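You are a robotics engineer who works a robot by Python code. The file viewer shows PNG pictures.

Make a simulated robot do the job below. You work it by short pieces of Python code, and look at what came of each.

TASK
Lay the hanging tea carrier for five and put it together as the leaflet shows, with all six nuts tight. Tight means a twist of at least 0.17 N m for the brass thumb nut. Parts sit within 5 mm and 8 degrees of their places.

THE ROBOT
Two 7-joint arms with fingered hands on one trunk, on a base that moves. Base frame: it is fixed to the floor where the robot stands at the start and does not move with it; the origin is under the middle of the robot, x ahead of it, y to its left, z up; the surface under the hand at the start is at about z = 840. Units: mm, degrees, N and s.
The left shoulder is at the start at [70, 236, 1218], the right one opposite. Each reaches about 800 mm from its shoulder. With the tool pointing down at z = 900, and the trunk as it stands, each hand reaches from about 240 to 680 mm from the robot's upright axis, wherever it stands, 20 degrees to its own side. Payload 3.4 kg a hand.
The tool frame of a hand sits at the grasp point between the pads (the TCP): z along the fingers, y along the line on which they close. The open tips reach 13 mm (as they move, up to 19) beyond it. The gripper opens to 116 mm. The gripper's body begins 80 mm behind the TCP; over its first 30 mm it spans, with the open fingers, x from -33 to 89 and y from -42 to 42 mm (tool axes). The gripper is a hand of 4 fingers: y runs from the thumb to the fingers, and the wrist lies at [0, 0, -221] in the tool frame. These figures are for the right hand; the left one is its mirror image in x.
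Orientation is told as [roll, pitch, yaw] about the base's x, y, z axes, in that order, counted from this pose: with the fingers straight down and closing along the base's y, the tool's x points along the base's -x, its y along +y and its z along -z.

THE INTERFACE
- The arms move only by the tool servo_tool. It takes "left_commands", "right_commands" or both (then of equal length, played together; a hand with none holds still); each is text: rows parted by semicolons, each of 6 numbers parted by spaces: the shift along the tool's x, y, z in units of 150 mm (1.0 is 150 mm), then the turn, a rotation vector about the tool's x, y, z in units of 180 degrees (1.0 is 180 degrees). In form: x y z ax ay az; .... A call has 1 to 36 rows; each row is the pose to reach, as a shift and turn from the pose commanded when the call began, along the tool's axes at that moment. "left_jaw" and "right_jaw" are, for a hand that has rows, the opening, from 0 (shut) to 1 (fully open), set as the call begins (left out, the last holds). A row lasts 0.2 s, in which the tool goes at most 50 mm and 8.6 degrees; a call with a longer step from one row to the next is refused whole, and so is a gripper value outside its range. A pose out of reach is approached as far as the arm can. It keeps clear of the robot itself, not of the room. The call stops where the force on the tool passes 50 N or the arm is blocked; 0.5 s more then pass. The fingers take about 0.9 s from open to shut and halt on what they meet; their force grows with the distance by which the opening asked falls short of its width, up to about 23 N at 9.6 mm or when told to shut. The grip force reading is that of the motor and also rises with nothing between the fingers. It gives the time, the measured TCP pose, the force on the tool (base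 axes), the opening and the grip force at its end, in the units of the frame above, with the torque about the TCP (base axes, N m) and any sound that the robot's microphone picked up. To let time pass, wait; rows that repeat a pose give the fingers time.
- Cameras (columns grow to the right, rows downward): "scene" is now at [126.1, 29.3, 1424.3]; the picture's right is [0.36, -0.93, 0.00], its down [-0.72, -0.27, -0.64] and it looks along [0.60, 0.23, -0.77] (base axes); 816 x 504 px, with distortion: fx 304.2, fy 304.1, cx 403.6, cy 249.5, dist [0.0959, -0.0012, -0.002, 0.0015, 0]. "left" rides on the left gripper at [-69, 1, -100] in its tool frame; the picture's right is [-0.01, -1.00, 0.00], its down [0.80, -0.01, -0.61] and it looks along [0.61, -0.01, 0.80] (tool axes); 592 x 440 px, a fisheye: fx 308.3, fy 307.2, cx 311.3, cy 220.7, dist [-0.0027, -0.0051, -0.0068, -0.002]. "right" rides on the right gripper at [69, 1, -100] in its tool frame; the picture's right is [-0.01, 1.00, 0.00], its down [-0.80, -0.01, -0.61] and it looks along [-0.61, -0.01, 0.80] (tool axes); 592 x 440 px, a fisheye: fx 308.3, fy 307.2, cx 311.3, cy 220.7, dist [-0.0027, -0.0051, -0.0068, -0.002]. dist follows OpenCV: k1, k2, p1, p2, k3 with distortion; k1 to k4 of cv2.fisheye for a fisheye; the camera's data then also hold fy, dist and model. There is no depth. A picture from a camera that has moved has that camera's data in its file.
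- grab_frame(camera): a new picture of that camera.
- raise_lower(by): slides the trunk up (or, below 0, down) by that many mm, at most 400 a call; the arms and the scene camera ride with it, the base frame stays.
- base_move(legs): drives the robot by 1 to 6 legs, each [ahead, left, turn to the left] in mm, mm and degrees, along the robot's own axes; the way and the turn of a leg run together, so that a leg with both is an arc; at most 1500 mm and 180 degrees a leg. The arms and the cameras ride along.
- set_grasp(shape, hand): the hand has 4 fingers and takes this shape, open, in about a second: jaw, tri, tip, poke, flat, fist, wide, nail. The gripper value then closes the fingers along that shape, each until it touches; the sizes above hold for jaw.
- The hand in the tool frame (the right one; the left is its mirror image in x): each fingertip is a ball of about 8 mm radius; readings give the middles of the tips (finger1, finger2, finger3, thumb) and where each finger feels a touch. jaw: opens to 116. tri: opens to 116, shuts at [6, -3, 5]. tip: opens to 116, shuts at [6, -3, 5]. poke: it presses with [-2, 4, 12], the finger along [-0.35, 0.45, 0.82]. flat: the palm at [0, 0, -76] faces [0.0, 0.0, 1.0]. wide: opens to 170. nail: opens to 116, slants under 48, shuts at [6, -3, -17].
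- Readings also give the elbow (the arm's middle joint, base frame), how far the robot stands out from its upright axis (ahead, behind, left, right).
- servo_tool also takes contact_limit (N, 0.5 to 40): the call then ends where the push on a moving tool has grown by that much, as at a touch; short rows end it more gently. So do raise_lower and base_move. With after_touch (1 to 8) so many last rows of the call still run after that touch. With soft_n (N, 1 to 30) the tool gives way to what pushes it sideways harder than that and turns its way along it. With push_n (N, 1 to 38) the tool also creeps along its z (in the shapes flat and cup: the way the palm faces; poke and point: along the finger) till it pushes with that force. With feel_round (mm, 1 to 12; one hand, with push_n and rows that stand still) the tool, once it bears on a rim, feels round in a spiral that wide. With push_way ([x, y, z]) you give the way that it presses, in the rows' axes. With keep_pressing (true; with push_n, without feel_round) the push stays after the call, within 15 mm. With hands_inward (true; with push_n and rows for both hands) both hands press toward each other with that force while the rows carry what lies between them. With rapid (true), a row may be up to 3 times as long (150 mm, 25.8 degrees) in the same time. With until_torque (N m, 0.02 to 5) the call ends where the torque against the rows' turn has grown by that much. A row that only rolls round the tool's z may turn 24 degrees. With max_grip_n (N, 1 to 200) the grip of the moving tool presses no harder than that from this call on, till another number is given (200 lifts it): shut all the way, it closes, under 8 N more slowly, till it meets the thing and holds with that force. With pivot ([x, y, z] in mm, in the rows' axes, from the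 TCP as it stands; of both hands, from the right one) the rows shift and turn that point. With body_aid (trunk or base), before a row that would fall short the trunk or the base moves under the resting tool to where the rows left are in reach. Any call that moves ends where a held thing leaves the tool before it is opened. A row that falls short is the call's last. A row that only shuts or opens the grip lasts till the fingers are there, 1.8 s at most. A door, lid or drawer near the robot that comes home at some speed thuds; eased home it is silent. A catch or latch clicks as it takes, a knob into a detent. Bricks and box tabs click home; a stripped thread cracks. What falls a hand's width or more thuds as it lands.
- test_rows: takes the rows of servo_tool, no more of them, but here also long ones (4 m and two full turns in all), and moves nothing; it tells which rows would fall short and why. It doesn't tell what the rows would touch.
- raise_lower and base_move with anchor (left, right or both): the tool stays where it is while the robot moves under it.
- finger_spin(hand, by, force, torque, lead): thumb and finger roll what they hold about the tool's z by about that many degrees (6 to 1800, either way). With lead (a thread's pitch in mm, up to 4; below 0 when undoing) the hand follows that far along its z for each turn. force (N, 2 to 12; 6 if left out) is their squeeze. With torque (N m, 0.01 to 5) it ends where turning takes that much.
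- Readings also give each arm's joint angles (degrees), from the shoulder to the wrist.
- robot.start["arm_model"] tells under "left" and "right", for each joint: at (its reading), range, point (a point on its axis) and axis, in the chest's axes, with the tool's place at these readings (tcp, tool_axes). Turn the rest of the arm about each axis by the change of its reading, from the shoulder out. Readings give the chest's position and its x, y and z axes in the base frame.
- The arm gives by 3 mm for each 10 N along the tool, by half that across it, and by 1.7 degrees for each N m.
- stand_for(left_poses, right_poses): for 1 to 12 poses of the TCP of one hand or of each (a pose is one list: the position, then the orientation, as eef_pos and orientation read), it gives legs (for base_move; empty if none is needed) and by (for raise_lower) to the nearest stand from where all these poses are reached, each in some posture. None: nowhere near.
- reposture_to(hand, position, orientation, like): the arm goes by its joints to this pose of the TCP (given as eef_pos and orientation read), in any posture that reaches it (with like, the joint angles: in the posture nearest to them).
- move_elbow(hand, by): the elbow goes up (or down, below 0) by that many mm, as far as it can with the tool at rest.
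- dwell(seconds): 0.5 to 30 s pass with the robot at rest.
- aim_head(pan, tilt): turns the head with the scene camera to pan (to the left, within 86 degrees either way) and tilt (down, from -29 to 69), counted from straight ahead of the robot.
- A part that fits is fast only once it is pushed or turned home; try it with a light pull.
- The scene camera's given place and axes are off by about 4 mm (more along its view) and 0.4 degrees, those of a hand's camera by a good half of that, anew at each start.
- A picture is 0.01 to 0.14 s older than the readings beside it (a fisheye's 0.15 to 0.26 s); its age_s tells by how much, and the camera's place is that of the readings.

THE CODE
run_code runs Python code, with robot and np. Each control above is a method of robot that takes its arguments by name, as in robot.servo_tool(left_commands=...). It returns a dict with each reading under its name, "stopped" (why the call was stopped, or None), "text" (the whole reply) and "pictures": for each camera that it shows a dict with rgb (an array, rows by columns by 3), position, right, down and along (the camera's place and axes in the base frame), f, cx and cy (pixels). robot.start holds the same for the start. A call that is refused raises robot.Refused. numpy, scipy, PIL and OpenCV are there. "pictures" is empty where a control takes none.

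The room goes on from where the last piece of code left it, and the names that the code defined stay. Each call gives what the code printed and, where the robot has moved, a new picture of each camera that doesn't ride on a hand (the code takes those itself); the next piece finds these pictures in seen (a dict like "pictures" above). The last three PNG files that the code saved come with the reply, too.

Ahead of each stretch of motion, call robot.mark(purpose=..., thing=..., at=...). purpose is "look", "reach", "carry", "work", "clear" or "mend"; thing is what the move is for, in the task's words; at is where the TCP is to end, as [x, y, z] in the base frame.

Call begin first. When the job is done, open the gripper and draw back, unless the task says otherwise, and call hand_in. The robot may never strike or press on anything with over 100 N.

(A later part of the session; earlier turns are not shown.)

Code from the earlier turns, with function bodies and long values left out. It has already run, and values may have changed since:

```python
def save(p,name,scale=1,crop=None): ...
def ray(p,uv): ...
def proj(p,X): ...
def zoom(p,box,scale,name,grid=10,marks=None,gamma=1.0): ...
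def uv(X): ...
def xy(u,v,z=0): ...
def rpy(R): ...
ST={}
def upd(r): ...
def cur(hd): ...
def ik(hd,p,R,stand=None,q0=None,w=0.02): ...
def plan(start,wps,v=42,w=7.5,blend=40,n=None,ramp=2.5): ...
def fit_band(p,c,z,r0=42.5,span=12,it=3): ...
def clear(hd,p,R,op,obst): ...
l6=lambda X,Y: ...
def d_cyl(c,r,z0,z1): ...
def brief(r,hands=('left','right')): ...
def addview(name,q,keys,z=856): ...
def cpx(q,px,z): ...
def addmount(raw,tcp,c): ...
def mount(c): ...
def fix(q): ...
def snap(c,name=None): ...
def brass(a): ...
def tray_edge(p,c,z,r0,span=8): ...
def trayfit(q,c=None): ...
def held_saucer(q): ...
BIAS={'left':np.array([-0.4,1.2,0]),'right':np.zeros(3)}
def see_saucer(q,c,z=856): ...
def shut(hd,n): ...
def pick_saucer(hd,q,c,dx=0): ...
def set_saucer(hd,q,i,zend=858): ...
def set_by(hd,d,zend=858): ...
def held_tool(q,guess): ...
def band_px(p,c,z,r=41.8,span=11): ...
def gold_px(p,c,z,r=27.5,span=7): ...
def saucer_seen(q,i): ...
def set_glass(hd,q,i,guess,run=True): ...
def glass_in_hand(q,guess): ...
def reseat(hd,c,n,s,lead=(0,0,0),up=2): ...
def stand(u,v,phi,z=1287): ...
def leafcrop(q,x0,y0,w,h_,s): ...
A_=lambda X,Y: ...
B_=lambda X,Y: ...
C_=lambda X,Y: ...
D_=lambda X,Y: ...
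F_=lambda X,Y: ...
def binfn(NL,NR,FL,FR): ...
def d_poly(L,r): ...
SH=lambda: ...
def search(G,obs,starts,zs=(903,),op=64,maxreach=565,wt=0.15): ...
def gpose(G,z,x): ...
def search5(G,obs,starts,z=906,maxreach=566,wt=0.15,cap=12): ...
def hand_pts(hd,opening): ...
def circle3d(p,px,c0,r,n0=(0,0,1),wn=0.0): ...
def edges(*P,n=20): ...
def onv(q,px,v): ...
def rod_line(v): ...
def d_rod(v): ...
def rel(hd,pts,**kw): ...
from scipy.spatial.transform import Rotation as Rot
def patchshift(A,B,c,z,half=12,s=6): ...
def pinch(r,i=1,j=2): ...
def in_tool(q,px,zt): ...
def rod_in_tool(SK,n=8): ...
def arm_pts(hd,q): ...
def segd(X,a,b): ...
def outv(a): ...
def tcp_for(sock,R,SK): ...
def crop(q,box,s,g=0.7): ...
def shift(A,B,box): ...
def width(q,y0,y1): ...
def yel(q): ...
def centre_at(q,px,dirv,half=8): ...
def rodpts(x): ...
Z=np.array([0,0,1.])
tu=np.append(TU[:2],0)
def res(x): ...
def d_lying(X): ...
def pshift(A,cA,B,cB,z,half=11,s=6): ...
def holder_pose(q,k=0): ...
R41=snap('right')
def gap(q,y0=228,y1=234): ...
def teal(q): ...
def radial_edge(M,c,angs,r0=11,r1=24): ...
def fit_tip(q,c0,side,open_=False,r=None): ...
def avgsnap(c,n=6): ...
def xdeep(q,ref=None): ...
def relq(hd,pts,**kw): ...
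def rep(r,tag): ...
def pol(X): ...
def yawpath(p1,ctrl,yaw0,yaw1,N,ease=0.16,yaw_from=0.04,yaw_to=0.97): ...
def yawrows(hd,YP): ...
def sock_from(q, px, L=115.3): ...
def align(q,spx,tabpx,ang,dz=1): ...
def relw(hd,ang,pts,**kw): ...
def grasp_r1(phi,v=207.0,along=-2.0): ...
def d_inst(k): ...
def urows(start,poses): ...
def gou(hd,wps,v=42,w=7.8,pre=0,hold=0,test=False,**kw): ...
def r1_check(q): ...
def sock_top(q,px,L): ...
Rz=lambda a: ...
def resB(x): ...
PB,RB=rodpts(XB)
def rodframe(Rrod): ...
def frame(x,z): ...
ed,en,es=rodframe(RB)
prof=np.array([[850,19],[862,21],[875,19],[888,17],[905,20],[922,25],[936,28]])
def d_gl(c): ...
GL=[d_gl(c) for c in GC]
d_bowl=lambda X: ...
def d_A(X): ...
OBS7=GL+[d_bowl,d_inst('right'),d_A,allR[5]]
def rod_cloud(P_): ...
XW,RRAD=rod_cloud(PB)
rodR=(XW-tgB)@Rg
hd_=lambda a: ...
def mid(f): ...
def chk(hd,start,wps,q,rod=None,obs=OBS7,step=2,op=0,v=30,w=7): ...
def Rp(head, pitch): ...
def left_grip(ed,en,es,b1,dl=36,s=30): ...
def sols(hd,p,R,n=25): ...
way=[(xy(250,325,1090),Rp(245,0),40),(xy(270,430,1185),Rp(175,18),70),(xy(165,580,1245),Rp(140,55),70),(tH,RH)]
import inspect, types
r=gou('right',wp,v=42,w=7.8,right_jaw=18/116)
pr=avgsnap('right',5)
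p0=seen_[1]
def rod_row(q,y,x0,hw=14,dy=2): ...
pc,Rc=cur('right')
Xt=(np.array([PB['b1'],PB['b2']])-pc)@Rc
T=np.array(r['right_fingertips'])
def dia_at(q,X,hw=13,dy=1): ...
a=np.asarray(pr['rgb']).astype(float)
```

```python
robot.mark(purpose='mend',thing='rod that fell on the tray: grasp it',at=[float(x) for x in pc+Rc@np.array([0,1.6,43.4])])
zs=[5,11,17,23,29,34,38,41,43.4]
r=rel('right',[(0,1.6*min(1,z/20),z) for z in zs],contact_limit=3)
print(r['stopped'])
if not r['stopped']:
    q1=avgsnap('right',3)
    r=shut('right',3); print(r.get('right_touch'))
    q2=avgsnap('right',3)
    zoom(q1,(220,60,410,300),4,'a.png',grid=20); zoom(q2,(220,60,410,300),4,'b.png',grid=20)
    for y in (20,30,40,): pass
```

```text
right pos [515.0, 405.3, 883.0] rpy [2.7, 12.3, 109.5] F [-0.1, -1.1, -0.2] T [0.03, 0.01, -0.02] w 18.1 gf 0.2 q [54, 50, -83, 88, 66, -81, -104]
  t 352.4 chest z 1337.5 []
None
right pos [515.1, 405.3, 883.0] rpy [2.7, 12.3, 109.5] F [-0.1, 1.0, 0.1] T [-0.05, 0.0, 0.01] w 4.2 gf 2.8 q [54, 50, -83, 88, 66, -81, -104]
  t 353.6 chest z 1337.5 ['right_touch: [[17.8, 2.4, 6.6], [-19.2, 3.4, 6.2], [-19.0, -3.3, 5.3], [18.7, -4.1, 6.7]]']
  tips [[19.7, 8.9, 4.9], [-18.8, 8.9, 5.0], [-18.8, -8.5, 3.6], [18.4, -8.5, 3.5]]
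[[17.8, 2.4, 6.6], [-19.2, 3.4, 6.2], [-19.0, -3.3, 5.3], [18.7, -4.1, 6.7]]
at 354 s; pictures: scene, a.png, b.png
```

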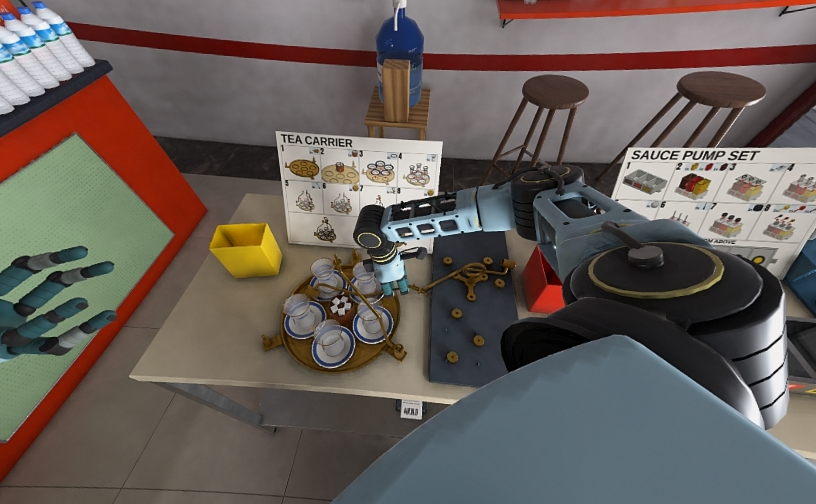

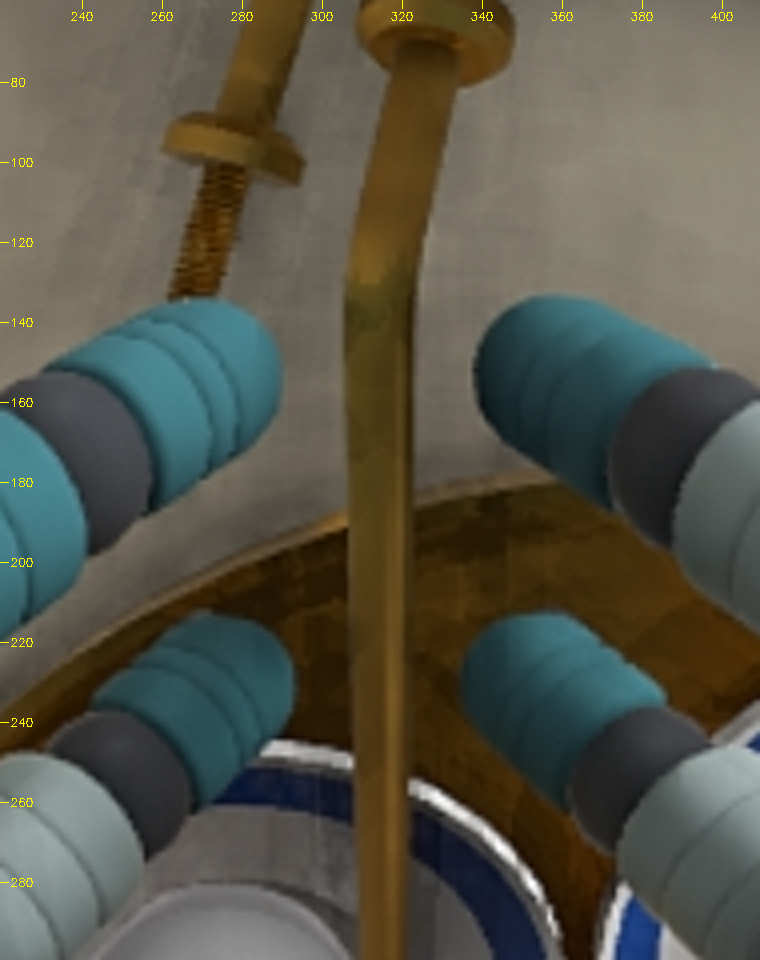

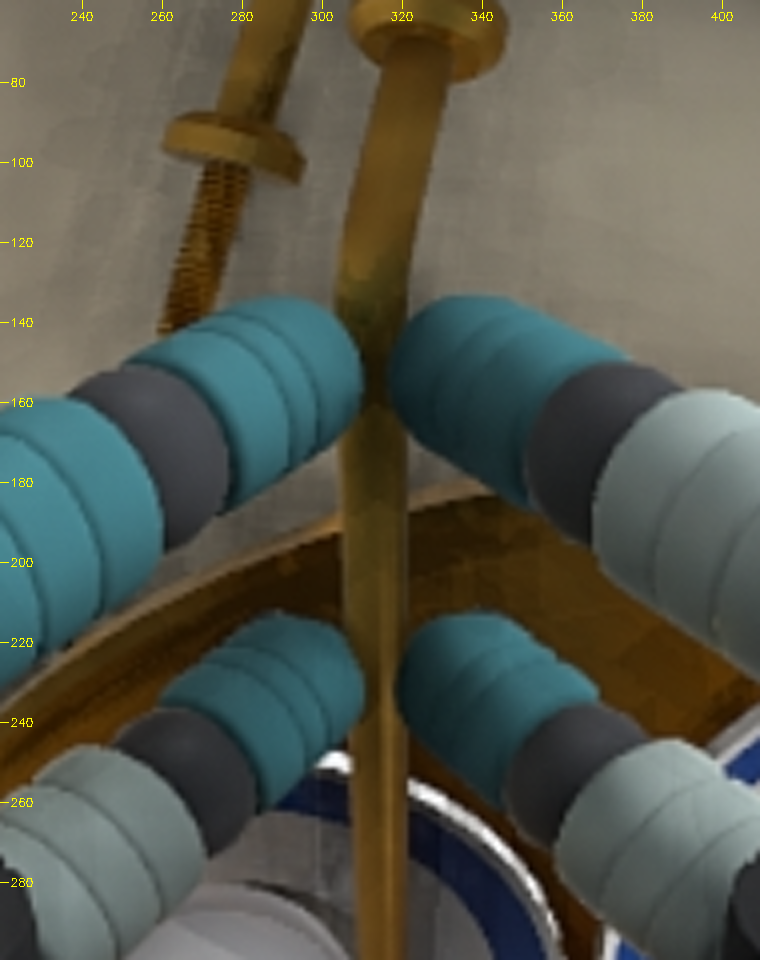

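```python
def depth4(r,hd='right'):
    T=np.array(r[hd+'_fingertips']); C=r.get(hd+'_touch')
    out=[]
    for i,j in((0,3),(1,2)):
        if not C or C[i] is None or C[j] is None: out.append(None); continue
        zc=(C[i][2]+C[j][2])/2; zt=4.6; dy=((T[i][1]-C[i][1])+(C[j][1]-T[j][1]))/2
        th=np.arctan2(zc-zt,abs(dy)); out.append(round(float(zt-(zc+3.5*np.sin(th))),2))
    return out
print(depth4(r))
r=rel('right',[(0,0,0),(0,-0.2,0.8),(0,-0.4,2.1),(0,-0.4,2.1)],right_jaw=11/116)
r=shut('right',3); print(depth4(r))
q3=avgsnap('right',3); zoom(q3,(220,60,410,300),4,'b.png',grid=20)
for k in range(2):
    r=upd(robot.dwell(0.5)); print(r.get('right_touch'),depth4(r))
```

```text
[-3.28, -1.89]
right pos [515.3, 404.8, 879.6] rpy [2.7, 12.3, 109.5] F [-0.1, 0.8, -0.3] T [0.01, -0.01, -0.02] w 9.5 gf 0.0 q [53, 50, -84, 88, 66, -80, -104]
  t 355.0 chest z 1337.5 []
right pos [515.2, 404.7, 879.6] rpy [2.7, 12.3, 109.6] F [-1.0, 0.4, -0.2] T [-0.02, -0.03, 0.05] w 2.2 gf 2.5 q [53, 50, -84, 88, 66, -80, -104]
  t 356.0 chest z 1337.5 ['right_touch: [[17.8, 4.5, 6.1], [-18.7, 3.7, 5.4], [-19.0, -2.6, 4.4], [17.8, -2.8, 6.6]]']
  tips [[17.8, 10.5, 4.3], [-18.2, 10.1, 5.1], [-18.7, -8.7, 4.2], [18.5, -8.7, 4.7]]
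[-2.74, -0.47]
Traceback (most recent call last):
  File "code173", line 14, in <module>
    r=upd(robot.dwell(0.5)); print(r.get('right_touch'),depth4(r))
          ~~~~~~~~~~~^^^^^
TypeError: Robot.__getattr__.<locals>.call() takes 0 positional arguments but 1 was given
at 356 s; pictures: scene, b.png
```

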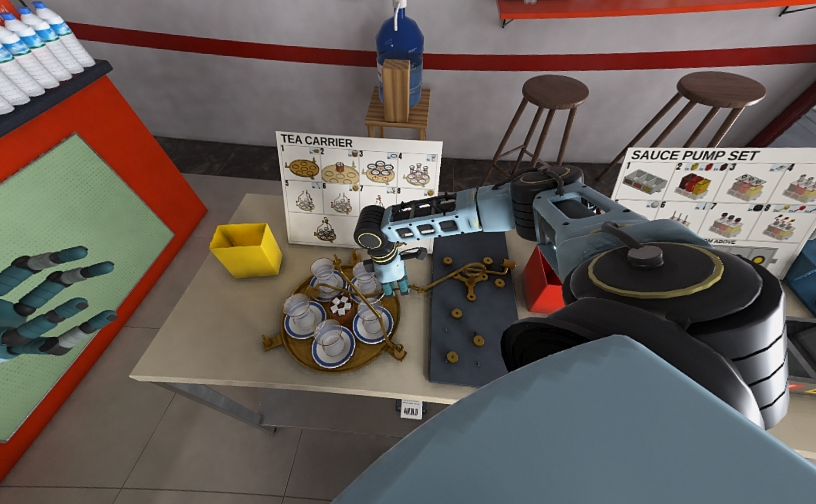

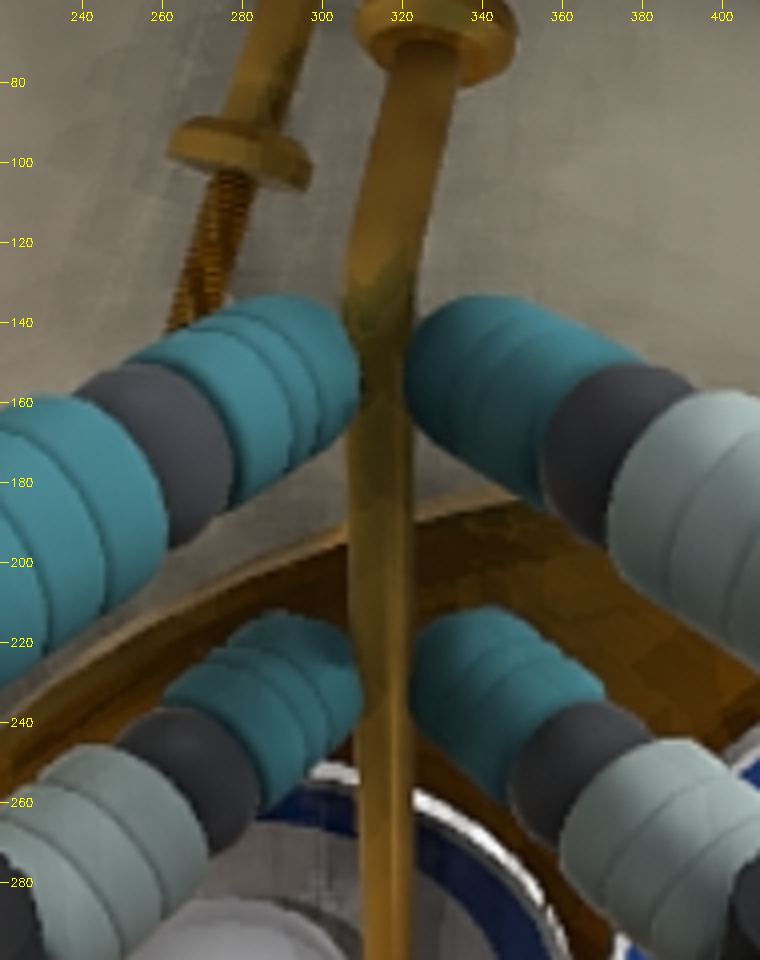

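```python
L=[r]
for k in range(3):
    r=upd(robot.dwell(seconds=0.5)); L.append(r); print(r.get('right_touch'),depth4(r),r['right_finger_force'],r['right_grip_width'])
print(np.round(np.mean([x['right_touch'] for x in L],0),2)); print(np.round(np.mean([x['right_fingertips'] for x in L],0),2))
```

```text
[[18.3, 3.2, 6.2], [-18.7, 4.6, 4.1], [-19.0, -3.1, 5.6], [18.8, -2.6, 6.0]] [-2.26, -0.41] 3.1 2.2
[[17.8, 4.1, 5.0], [-19.3, 4.3, 5.0], [-18.7, -2.7, 5.5], [19.0, -3.0, 5.0]] [-0.63, -1.03] 2.7 2.2
[[18.5, 3.2, 6.5], [-18.8, 4.1, 5.4], [-19.1, -3.2, 4.9], [19.0, -3.1, 5.0]] [-1.76, -0.88] 2.6 2.2
[[ 18.1   3.8   6. ]
 [-18.9   4.2   5. ]
 [-18.9  -2.9   5.1]
 [ 18.6  -2.9   5.7]]
[[ 17.8  10.5   4.3]
 [-18.2  10.1   5.1]
 [-18.7  -8.7   4.2]
 [ 18.5  -8.7   4.7]]
at 358 s; pictures: scene
```

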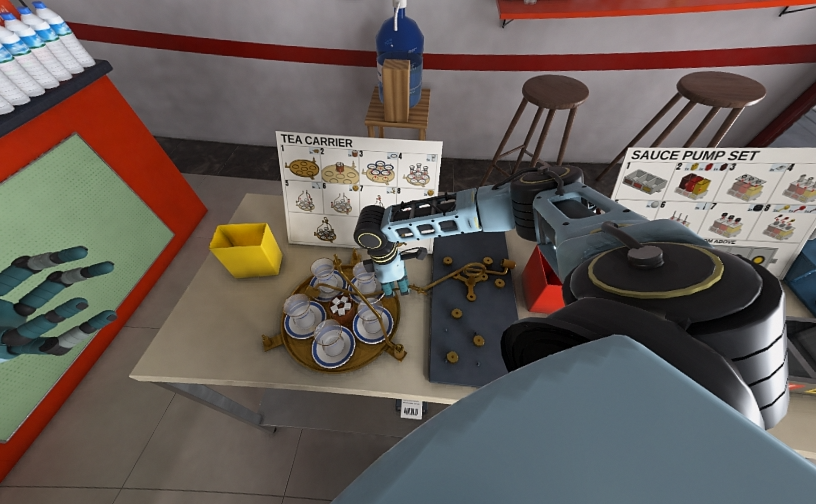

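```python
r=rel('right',[(0,0,0),(0,0.2,0.5,0,0.7,0),(0,0.4,1.0,0,1.6,0),(0,0.4,1.0,0,1.6,0)],right_jaw=10/116)
r=shut('right',3); L=[r]
q4=avgsnap('right',3); zoom(q4,(220,60,410,300),4,'b.png',grid=20)
for k in range(3):
    r=upd(robot.dwell(seconds=0.5)); L.append(r); print(r.get('right_touch'),depth4(r),r['right_finger_force'],r['right_grip_width'])
print(np.round(np.mean([x['right_touch'] for x in L],0),2))
```

```text
right pos [517.5, 404.7, 878.7] rpy [2.7, 13.8, 109.6] F [-0.1, 0.3, 0.5] T [0.0, 0.0, 0.0] w 10.1 gf 0.0 q [54, 48, -84, 87, 65, -82, -104]
  t 359.3 chest z 1337.5 []
right pos [517.6, 404.2, 878.6] rpy [2.7, 13.9, 109.6] F [-0.5, 0.1, 0.5] T [0.0, -0.02, 0.03] w 4.7 gf 3.0 q [54, 48, -84, 87, 65, -82, -104]
  t 360.2 chest z 1337.5 ['right_touch: [[18.2, 2.6, 4.8], [-19.1, 4.2, 3.4], [-17.8, -2.4, 3.7], [19.2, -3.8, 5.7]]']
  tips [[18.6, 9.8, 4.6], [-19.1, 9.5, 4.2], [-18.9, -9.4, 4.1], [18.7, -9.7, 4.3]]
[[17.4, 2.8, 5.0], [-18.8, 4.1, 4.5], [-17.9, -3.0, 4.0], [19.1, -3.9, 5.0]] [-0.61, 0.56] 2.2 4.6
[[17.5, 2.6, 4.6], [-18.9, 3.4, 4.2], [-17.4, -2.9, 4.0], [19.0, -3.4, 4.7]] [-0.08, 0.78] 3.7 4.6
[[17.6, 3.6, 5.4], [-19.4, 3.6, 4.0], [-17.4, -3.7, 4.1], [19.6, -4.3, 4.8]] [-0.8, 0.88] 2.8 4.6
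[[ 17.7   2.9   5. ]
 [-19.1   3.8   4. ]
 [-17.6  -3.    4. ]
 [ 19.2  -3.9   5. ]]
at 362 s; pictures: scene, b.png
```

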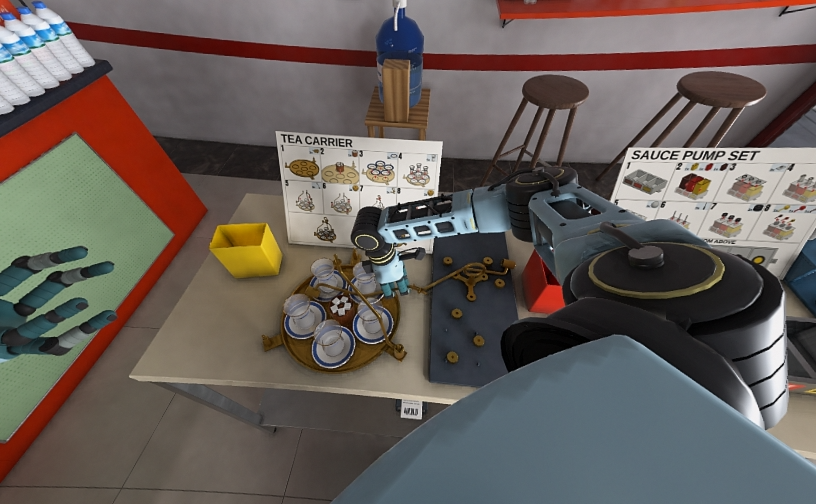

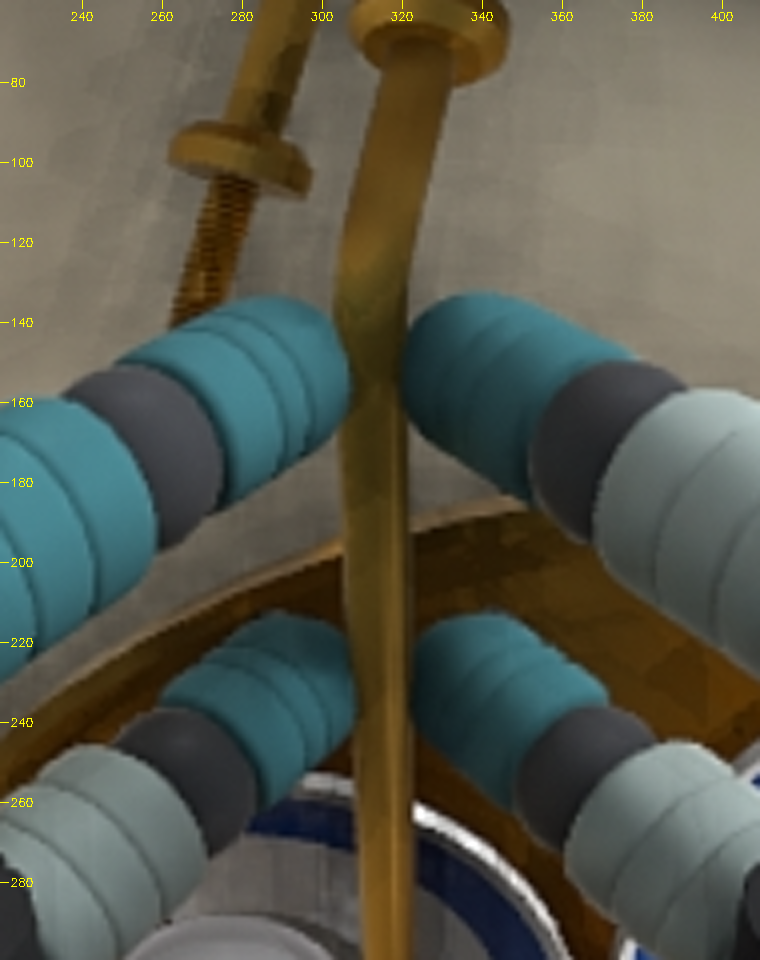

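```python
pc,Rc=cur('right')
Pt={k:(v-pc)@Rc for k,v in PB.items()}
print({k:np.round(v,1).tolist() for k,v in Pt.items()})
print('b2 px',np.round(in_tool(q4,(313,130),5.5),1),'col',np.round(in_tool(q4,(327,64),Pt['col'][2]),1))
# correct: diagonal through the pinch points
def rod_from_pinch(zn,zf,roll,xb2,yn=0,yf=0):
    a=np.array([19,yn,zn]); b=np.array([-19,yf,zf]); e=(a-b)/np.linalg.norm(a-b)
    n=np.array([0,-np.sin(np.radians(roll)),-np.cos(np.radians(roll))]); n-=e*(n@e); n/=np.linalg.norm(n)
    b2=a+e*(xb2-19); out={}
    for k,v in PB.items(): d=v-PB['b2']; out[k]=b2+e*(d@ed)+n*(d@en)
    return out
Pn=rod_from_pinch(5.2,3.7,18,28.5)
print({k:np.round(v,1).tolist() for k,v in Pn.items()})
print({k:np.round(uv(pc+Rc@v)-uv(PB[k]),1).tolist() for k,v in Pn.items()})
print(np.round(proj(q4,pc+(Pn['col']+BIAS['right'])@Rc.T),1),np.round(proj(q4,pc+(Pn['tip']+BIAS['right'])@Rc.T),1))
save(q4,'a.png',2)
ps=avgsnap('scene',5); zoom(ps,(290,240,440,330),8,'s.png',grid=20,marks=proj(ps,rod_cloud(PB)[0])[::2])
```

```text
{'sb': [-220.9, -16.2, -56.1], 'st': [-201.3, -10.3, -37.4], 'f0': [-208.3, -12.4, -44.1], 'f1': [-187.4, -19.2, -63.9], 'b1': [-97.1, 1.2, 1.5], 'b2': [26.9, 0.7, 4.9], 'col': [47.5, 6.9, 24.5], 'tip': [62.6, 11.5, 38.9]}
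b2 px [28.2  0.7  5.5] col [50.   6.5 24.5]
{'sb': [-218.7, -17.4, -57.6], 'st': [-199.3, -11.5, -38.8], 'f0': [-206.2, -13.6, -45.5], 'f1': [-185.1, -20.2, -65.1], 'b1': [-95.5, 0.1, 1.1], 'b2': [28.5, 0.0, 5.6], 'col': [48.9, 6.2, 25.4], 'tip': [63.8, 10.7, 40.0]}
{'sb': [1.6, -1.5, 2.0], 'st': [1.5, -1.4, 1.8], 'f0': [1.6, -1.4, 1.8], 'f1': [1.5, -1.6, 1.7], 'b1': [1.3, -1.3, 0.7], 'b2': [1.0, -1.6, -0.4], 'col': [1.0, -1.4, -0.6], 'tip': [1.0, -1.3, -0.8]}
[[330.6  65.7]] [[339.3  29.2]]
at 362 s; pictures: a.png, s.png
```

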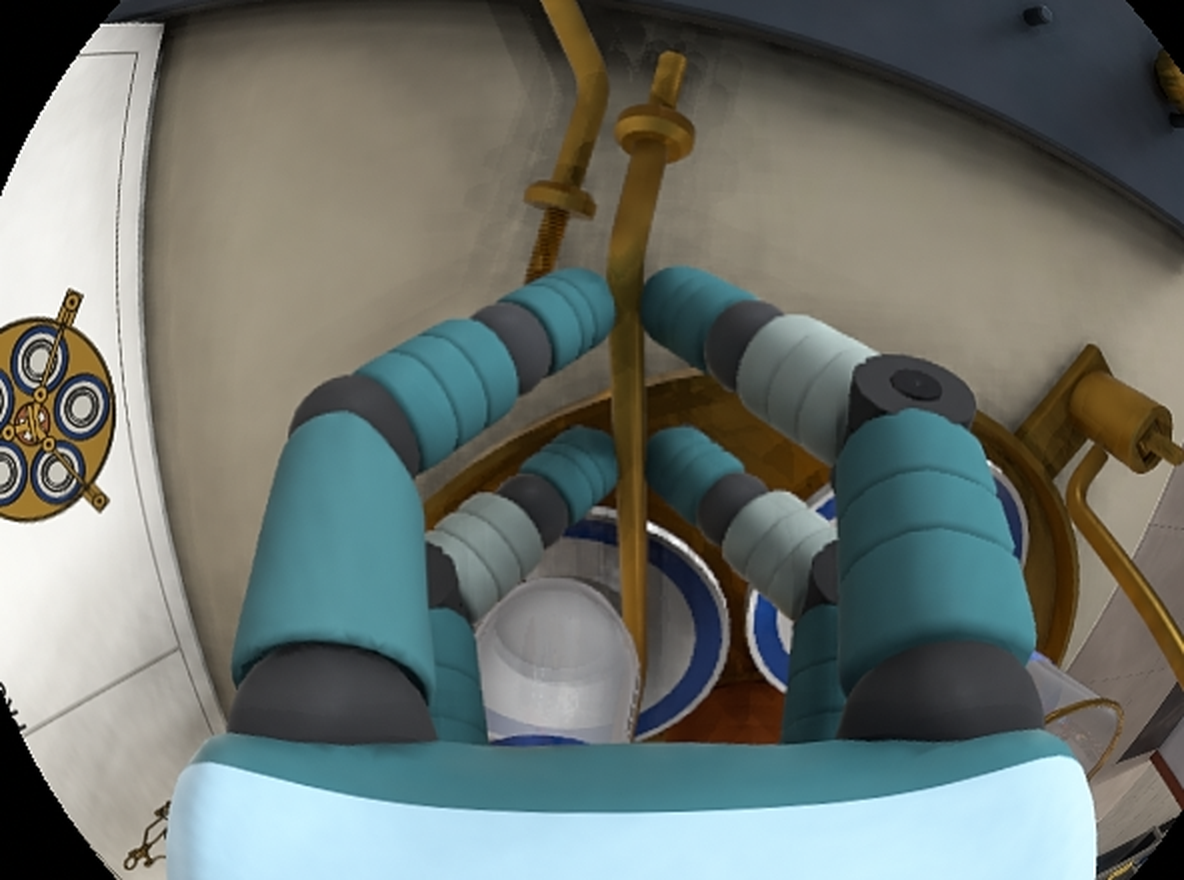

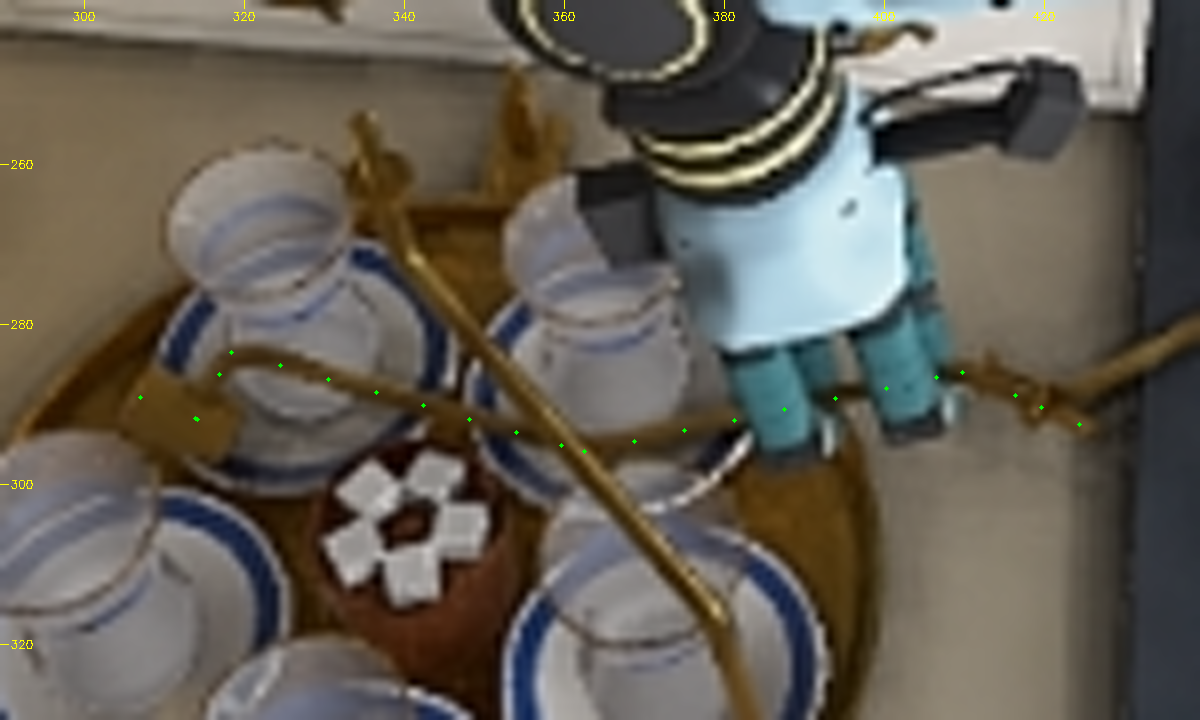

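```python
rodN=rod_cloud(Pt)[0]
def droop(X,a): return (X-np.array([19,0,5]))@Rot.from_rotvec([0,np.radians(a),0]).as_matrix().T+np.array([19,0,5])
print(np.round(droop(rodN,2)[-4]-rodN[-4],1))
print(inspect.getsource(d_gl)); print([np.round(g,1) for g in GL] if 'GL' in globals() else None)
for dz in (0,6,12,20,30,40,50,60,70,80,95,115):
    row=[]
    for du in (0,-4,-8,-11,-14,-17,-20,-24):
        m=[]
        for a in (0,2):
            X=pc+du*tu+dz*Z+droop(rodN,a)@Rc.T; m.append([np.min(o(X)-RRAD) for o in OBS7[:7]])
        m=np.min(m,0); row.append('%3d(%d)'%(round(m.min()),m.argmin()))
    print(dz,' '.join(row),' hand',np.round(clear('right',pc-14*tu*min(1,dz/32)+dz*Z,Rc,2,OBS7)).astype(int))
```

```text
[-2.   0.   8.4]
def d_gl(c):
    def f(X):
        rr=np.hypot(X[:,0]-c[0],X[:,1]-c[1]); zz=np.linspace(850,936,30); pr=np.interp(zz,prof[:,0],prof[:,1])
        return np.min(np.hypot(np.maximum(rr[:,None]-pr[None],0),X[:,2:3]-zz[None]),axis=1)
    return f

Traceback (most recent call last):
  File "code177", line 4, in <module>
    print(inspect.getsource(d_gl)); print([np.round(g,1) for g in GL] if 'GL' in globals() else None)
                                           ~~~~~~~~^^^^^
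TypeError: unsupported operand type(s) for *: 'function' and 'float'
at 362 s; pictures: none, as the robot has not moved
```

```python
for dz in (0,6,12,20,30,40,50,60,70,80,95,115):
    row=[]
    for du in (0,-4,-8,-11,-14,-17,-20,-24):
        m=[]
        for a in (0,2):
            X=pc+du*tu+dz*Z+droop(rodN,a)@Rc.T; m.append([np.min(o(X)-RRAD) for o in OBS7[:7]])
        m=np.min(m,0); row.append('%3d(%d)'%(round(m.min()),m.argmin()))
    print(dz,' '.join(row),' hand',np.round(clear('right',pc-14*tu*min(1,dz/32)+dz*Z,Rc,2,OBS7)).astype(int))
print(prof)
```

```text
0  -1(2)   3(2)   6(2)   9(2)   8(5)   5(5)   2(5)  -2(5)  hand [120  25   4  91 142  78  42   8 104]
6  -2(2)   2(2)   6(2)   9(2)   8(5)   5(5)   2(5)  -2(5)  hand [118  22  10  92 142  80  40  14 110]
12  -2(3)   2(3)   6(3)   8(3)   8(5)   5(5)   2(5)  -2(5)  hand [116  19  11  94 142  82  39  19 115]
20  -3(3)   0(3)   3(3)   6(3)   8(5)   5(5)   2(5)  -2(5)  hand [114  16  12  97 142  85  37  27 123]
30  -3(3)  -3(3)   1(3)   3(3)   6(3)   5(5)   2(5)  -2(5)  hand [112  13  13 101 143  87  37  38 132]
40  -3(3)  -3(3)  -1(3)   1(3)   4(3)   5(5)   2(5)  -1(5)  hand [112  16  16 106 146  91  39  47 138]
50  -3(3)  -3(3)  -1(3)   1(3)   4(3)   7(3)   8(5)   5(5)  hand [114  23  20 111 150  94  42  57 143]
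60  -3(2)  -1(2)   1(3)   3(3)   6(3)   9(3)  10(4)   6(4)  hand [116  29  24 116 154  98  46  66 149]
70  -3(2)  -3(2)   1(2)   3(2)   6(2)   9(2)   9(4)   5(4)  hand [119  35  29 119 159 101  51  76 154]
80  -3(2)  -3(2)  -1(2)   2(2)   5(2)   8(2)  10(4)   7(4)  hand [123  41  33 123 164 105  54  85 160]
95   6(2)   6(2)   7(2)   8(2)  10(2)  12(2)  15(2)  14(4)  hand [130  49  41 129 173 112  53 100 168]
115  26(2)  26(2)  26(2)  26(2)  27(2)  28(2)  30(2)  31(4)  hand [141  62  55 139 182 124  53 119 179]
[[850  19]
 [862  21]
 [875  19]
 [888  17]
 [905  20]
 [922  25]
 [936  28]]
at 362 s; pictures: none, as the robot has not moved
```

```python
ext2=[(pc-3*tu+5*Z,Rc,3),(pc-9*tu+14*Z,Rc,5),(pc-14*tu+28*Z,Rc,6),(pc-16.5*tu+45*Z,Rc,6),(pc-19*tu+62*Z,Rc,8),(pc-19*tu+118*Z,Rc)]
pl=plan((pc,Rc),ext2,v=9,w=5); print(len(pl),[np.round(uv(p_)-uv(pc),1)[[0,2]].tolist() for p_,_ in pl])
q0=np.array(ST['right_joint angles']); q1_,e=ik('right',ext2[-1][0],Rc,None,q0)
q=chk('right',(ext2[-1][0],Rc),way,q1_,rod=rodN,op=2,v=30,w=7)
print(np.round(np.abs(rodN-rodR).max(0),1))
```

```text
17 [[-0.9, 1.4], [-3.5, 5.7], [-8.0, 12.7], [-11.3, 20.4], [-13.8, 28.3], [-15.3, 36.5], [-16.5, 44.8], [-17.7, 53.0], [-18.7, 61.3], [-19.0, 69.6], [-19.0, 78.0], [-19.0, 86.3], [-19.0, 94.6], [-19.0, 103.0], [-19.0, 111.3], [-19.0, 116.3], [-19.0, 118.0]]
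rows 31
[ 223.  326. 1010.] [ 63.  58. -77. 106.  74. -96. -94.] 0.0 rod [114, 68, 48, 57, 69, 88, 79, 123, 196] sock [ 216.  554. 1018.] hand 57 fa-top 142
[ 234.  326. 1042.] [ 64.  63. -73. 109.  78. -95. -84.] 0.0 rod [161, 114, 89, 107, 143, 136, 91, 149, 189] sock [ 276.  548. 1070.] hand 68 fa-top 184
[ 245.  328. 1075.] [ 66.  66. -69. 111.  81. -94. -73.] 0.0 rod [210, 140, 130, 147, 199, 185, 108, 174, 172] sock [ 333.  533. 1122.] hand 75 fa-top 222
[ 252.  340. 1100.] [ 68.  65. -67. 108.  84. -97. -62.] 0.0 rod [218, 147, 153, 175, 231, 214, 118, 197, 144] sock [ 384.  519. 1149.] hand 83 fa-top 245
[ 256.  355. 1117.] [  71.   60.  -66.  101.   87. -101.  -50.] 0.0 rod [212, 155, 162, 191, 247, 216, 101, 221, 109] sock [ 428.  501. 1153.] hand 85 fa-top 261
[ 260.  375. 1135.] [  74.   55.  -65.   93.   90. -105.  -39.] 0.0 rod [210, 170, 174, 206, 238, 219, 78, 249, 83] sock [ 462.  479. 1157.] hand 90 fa-top 277
[ 262.  395. 1153.] [  76.   50.  -65.   85.   92. -107.  -27.] 0.0 rod [216, 190, 191, 216, 233, 229, 56, 277, 70] sock [ 483.  451. 1160.] hand 91 fa-top 288
[ 261.  417. 1169.] [  79.   45.  -64.   79.   94. -109.  -15.] 0.0 rod [226, 212, 211, 222, 232, 243, 46, 306, 68] sock [ 489.  422. 1164.] hand 94 fa-top 294
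[ 254.  442. 1186.] [  80.   41.  -63.   72.   97. -109.   -4.] 0.0 rod [243, 240, 224, 234, 240, 265, 68, 318, 75] sock [ 477.  399. 1162.] hand 100 fa-top 296
[ 236.  479. 1205.] [  80.   37.  -59.   67.  103. -106.    5.] 0.0 rod [272, 268, 223, 224, 262, 276, 109, 321, 91] sock [ 442.  404. 1142.] hand 112 fa-top 292
[ 208.  519. 1221.] [ 77.  35. -56.  67. 109. -99.  15.] 0.0 rod [273, 260, 197, 207, 245, 264, 131, 291, 125] sock [ 387.  419. 1121.] hand 123 fa-top 279
[ 179.  556. 1235.] [ 73.  34. -53.  71. 113. -89.  26.] 0.0 rod [245, 215, 164, 166, 218, 219, 121, 264, 169] sock [ 323.  439. 1101.] hand 137 fa-top 262
[ 144.  591. 1245.] [ 67.  33. -50.  77. 115. -77.  32.] 0.0 rod [189, 175, 138, 134, 160, 176, 87, 258, 216] sock [ 252.  475. 1080.] hand 154 fa-top 235
[  98.  626. 1251.] [ 60.  30. -48.  83. 116. -63.  33.] 0.0 rod [137, 164, 152, 117, 110, 149, 87, 291, 270] sock [ 172.  531. 1057.] hand 163 fa-top 191
[  60.  652. 1255.] [ 53.  25. -46.  86. 117. -52.  31.] 0.0 rod [130, 194, 206, 152, 98, 167, 138, 342, 319] sock [ 104.  579. 1043.] hand 138 fa-top 147
[  55.  655. 1255.] [ 52.  24. -46.  87. 117. -51.  31.] 0.0 rod [132, 200, 214, 160, 100, 172, 146, 350, 326] sock [  96.  586. 1041.] hand 133 fa-top 142
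[1.8 1.3 7.5]
at 362 s; pictures: none, as the robot has not moved
```

```python
c=urows((pc,Rc),pl); t=robot.test_rows(right_commands=c); print(t['text'][:100])
assert t['text'].startswith('every row')
robot.mark(purpose='mend',thing='rod that fell on the tray: lift it out',at=[float(x) for x in ext2[-1][0]])
r=shut('right',18); d0=depth4(r); print(d0)
q5=snap('right')
if None not in d0 and abs(d0[0])<2.6 and abs(d0[1])<2.8:
    r=upd(robot.servo_tool(right_commands=c)); brief(r,['right']); print(r['stopped'],depth4(r),r['right_fingertips'])
q6=avgsnap('right',2); ps=avgsnap('scene',2)
zoom(q5,(220,20,410,300),4,'a.png',grid=20); zoom(q6,(220,20,410,300),4,'b.png',grid=20)
p_,R_=cur('right'); zoom(ps,(250,180,470,380),5,'s.png',grid=20,marks=proj(ps,p_+rodN@R_.T)[::2])
```

```text
every row is in reach
right fingertips at the last pose, as now bent (base frame): [[494.0, 379.0, 9
right pos [517.6, 404.2, 878.6] rpy [2.6, 14.0, 109.6] F [0.0, -0.5, 0.3] T [-0.06, -0.04, 0.01] w 4.6 gf 17.9 q [54, 48, -84, 87, 65, -82, -104]
  t 362.5 chest z 1337.5 ['right_touch: [[17.7, 4.4, 4.7], [-19.0, 3.8, 2.8], [-17.4, -3.1, 2.2], [19.1, -3.5, 4.4]]']
  tips [[19.2, 8.8, 3.5], [-18.8, 9.7, 4.1], [-19.1, -8.0, 3.6], [19.5, -9.0, 3.2]]
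[0.09, 3.37]
at 363 s; pictures: scene, a.png, b.png, s.png
```

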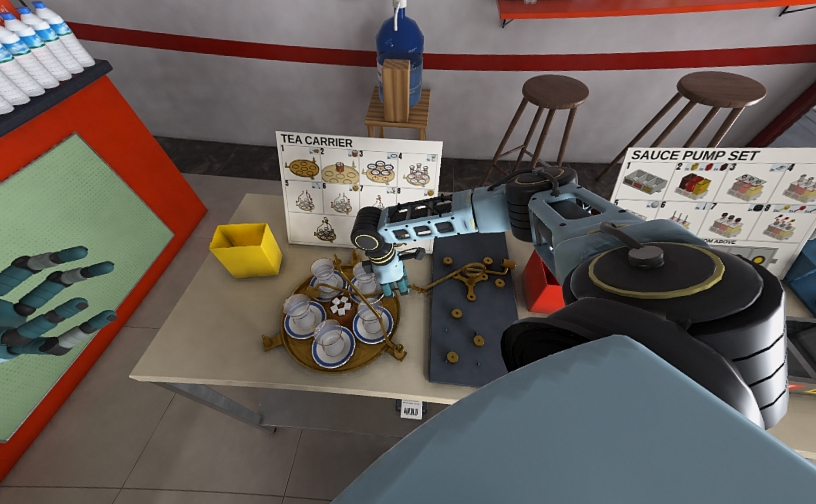

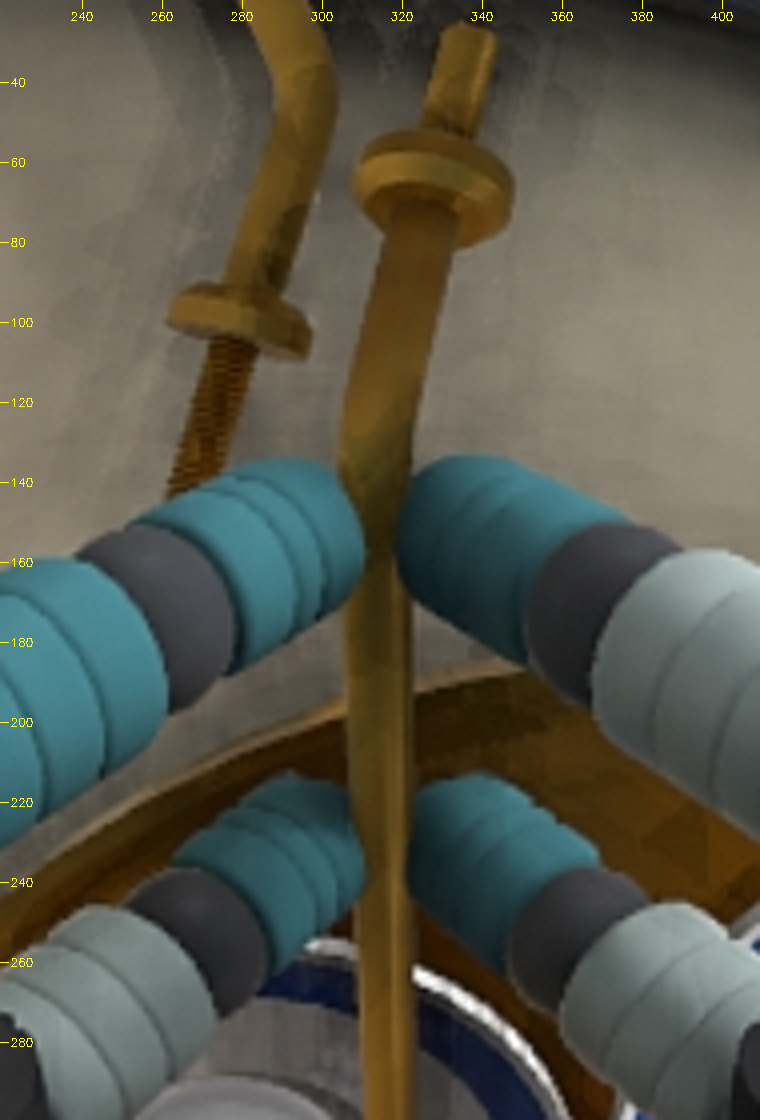

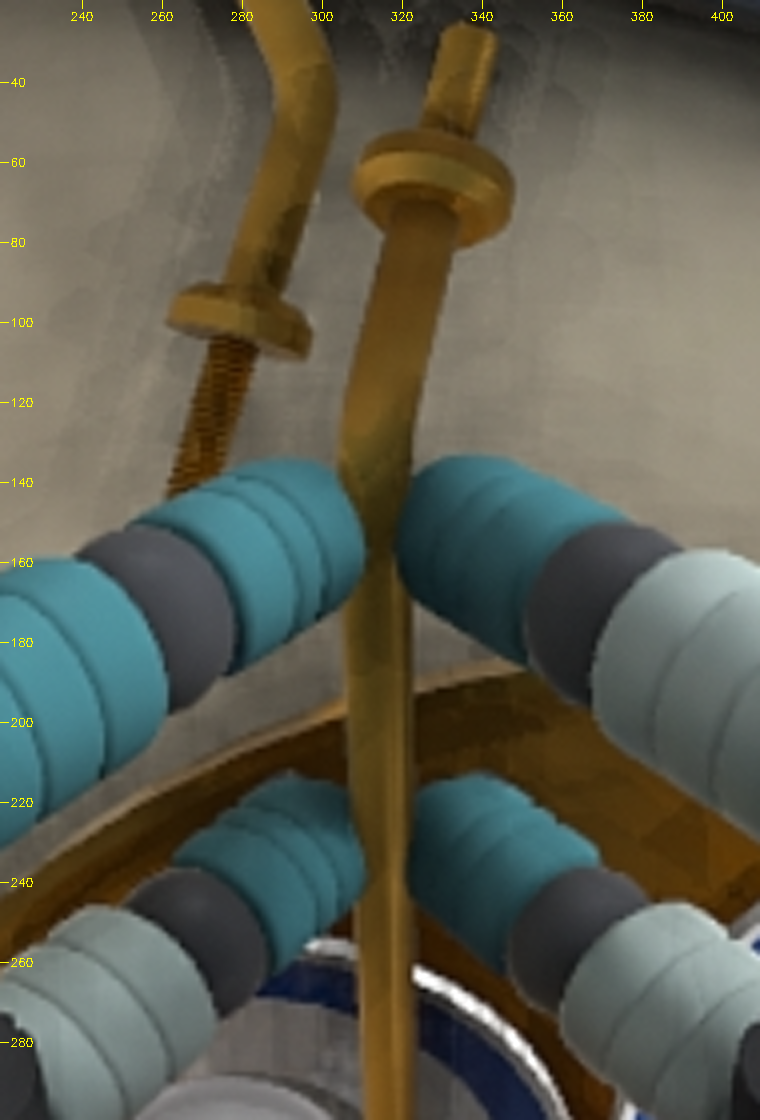

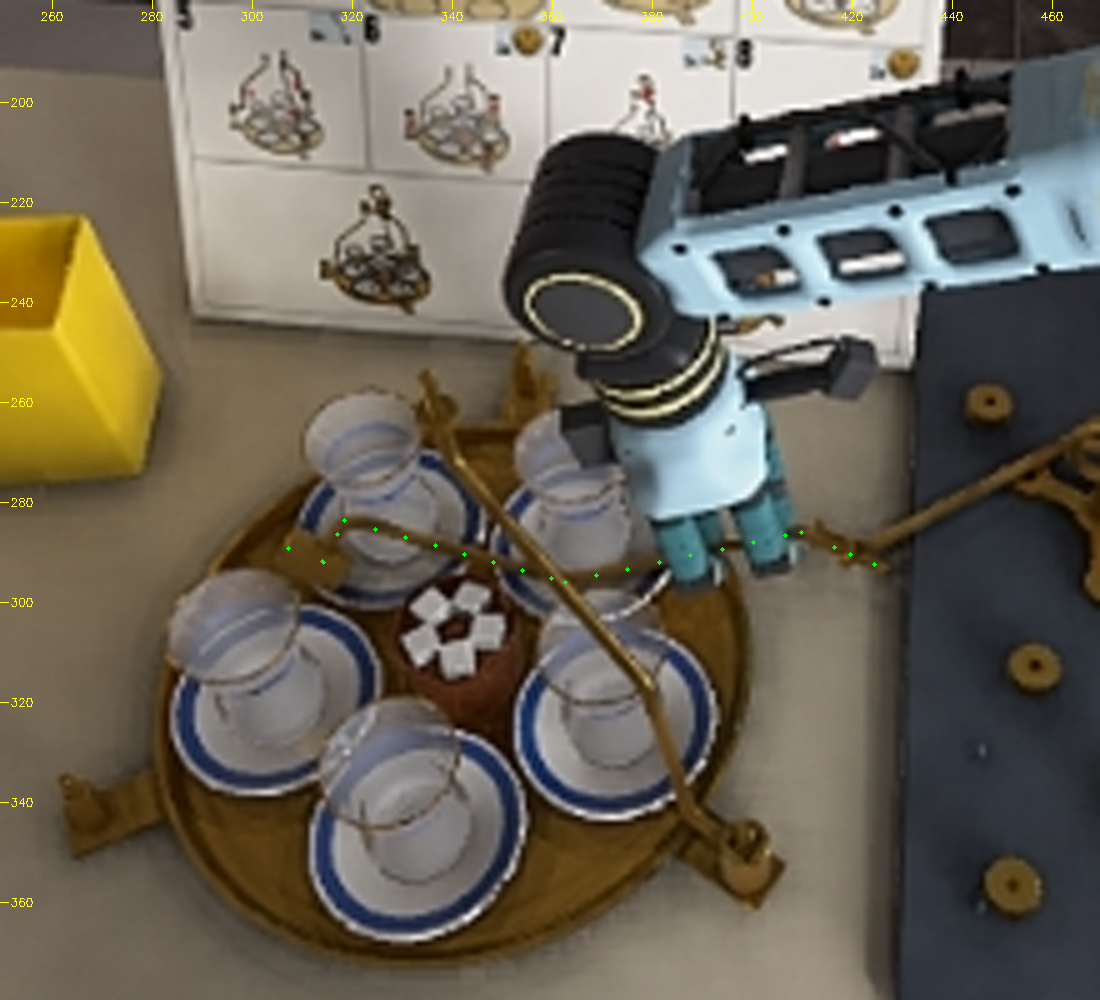

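```python
r=upd(robot.servo_tool(right_commands=c)); brief(r,['right']); print(r['stopped'],depth4(r),r['right_fingertips'])
q6=avgsnap('right',2); ps=avgsnap('scene',2)
zoom(q6,(220,20,410,300),4,'b.png',grid=20)
p_,R_=cur('right'); zoom(ps,(250,180,470,380),5,'s.png',grid=20,marks=proj(ps,p_+rodN@R_.T)[::2])
```

```text
right pos [497.0, 402.4, 996.2] rpy [2.8, 14.0, 109.5] F [0.9, -0.6, -1.4] T [-0.13, -0.08, 0.01] w 4.1 gf 18.3 q [62, 56, -79, 105, 73, -96, -97]
  t 366.2 chest z 1338.3 ['right_touch: [[18.7, 3.7, 5.5], [-18.8, 3.9, 3.1], [-19.0, -3.2, 4.1], [19.4, -2.1, 4.3]]']
None [-0.47, 1.65] [[19.2, 8.8, 3.5], [-18.8, 9.7, 4.1], [-19.1, -8.0, 3.6], [19.5, -9.0, 3.2]]
at 366 s; pictures: scene, b.png, s.png
```

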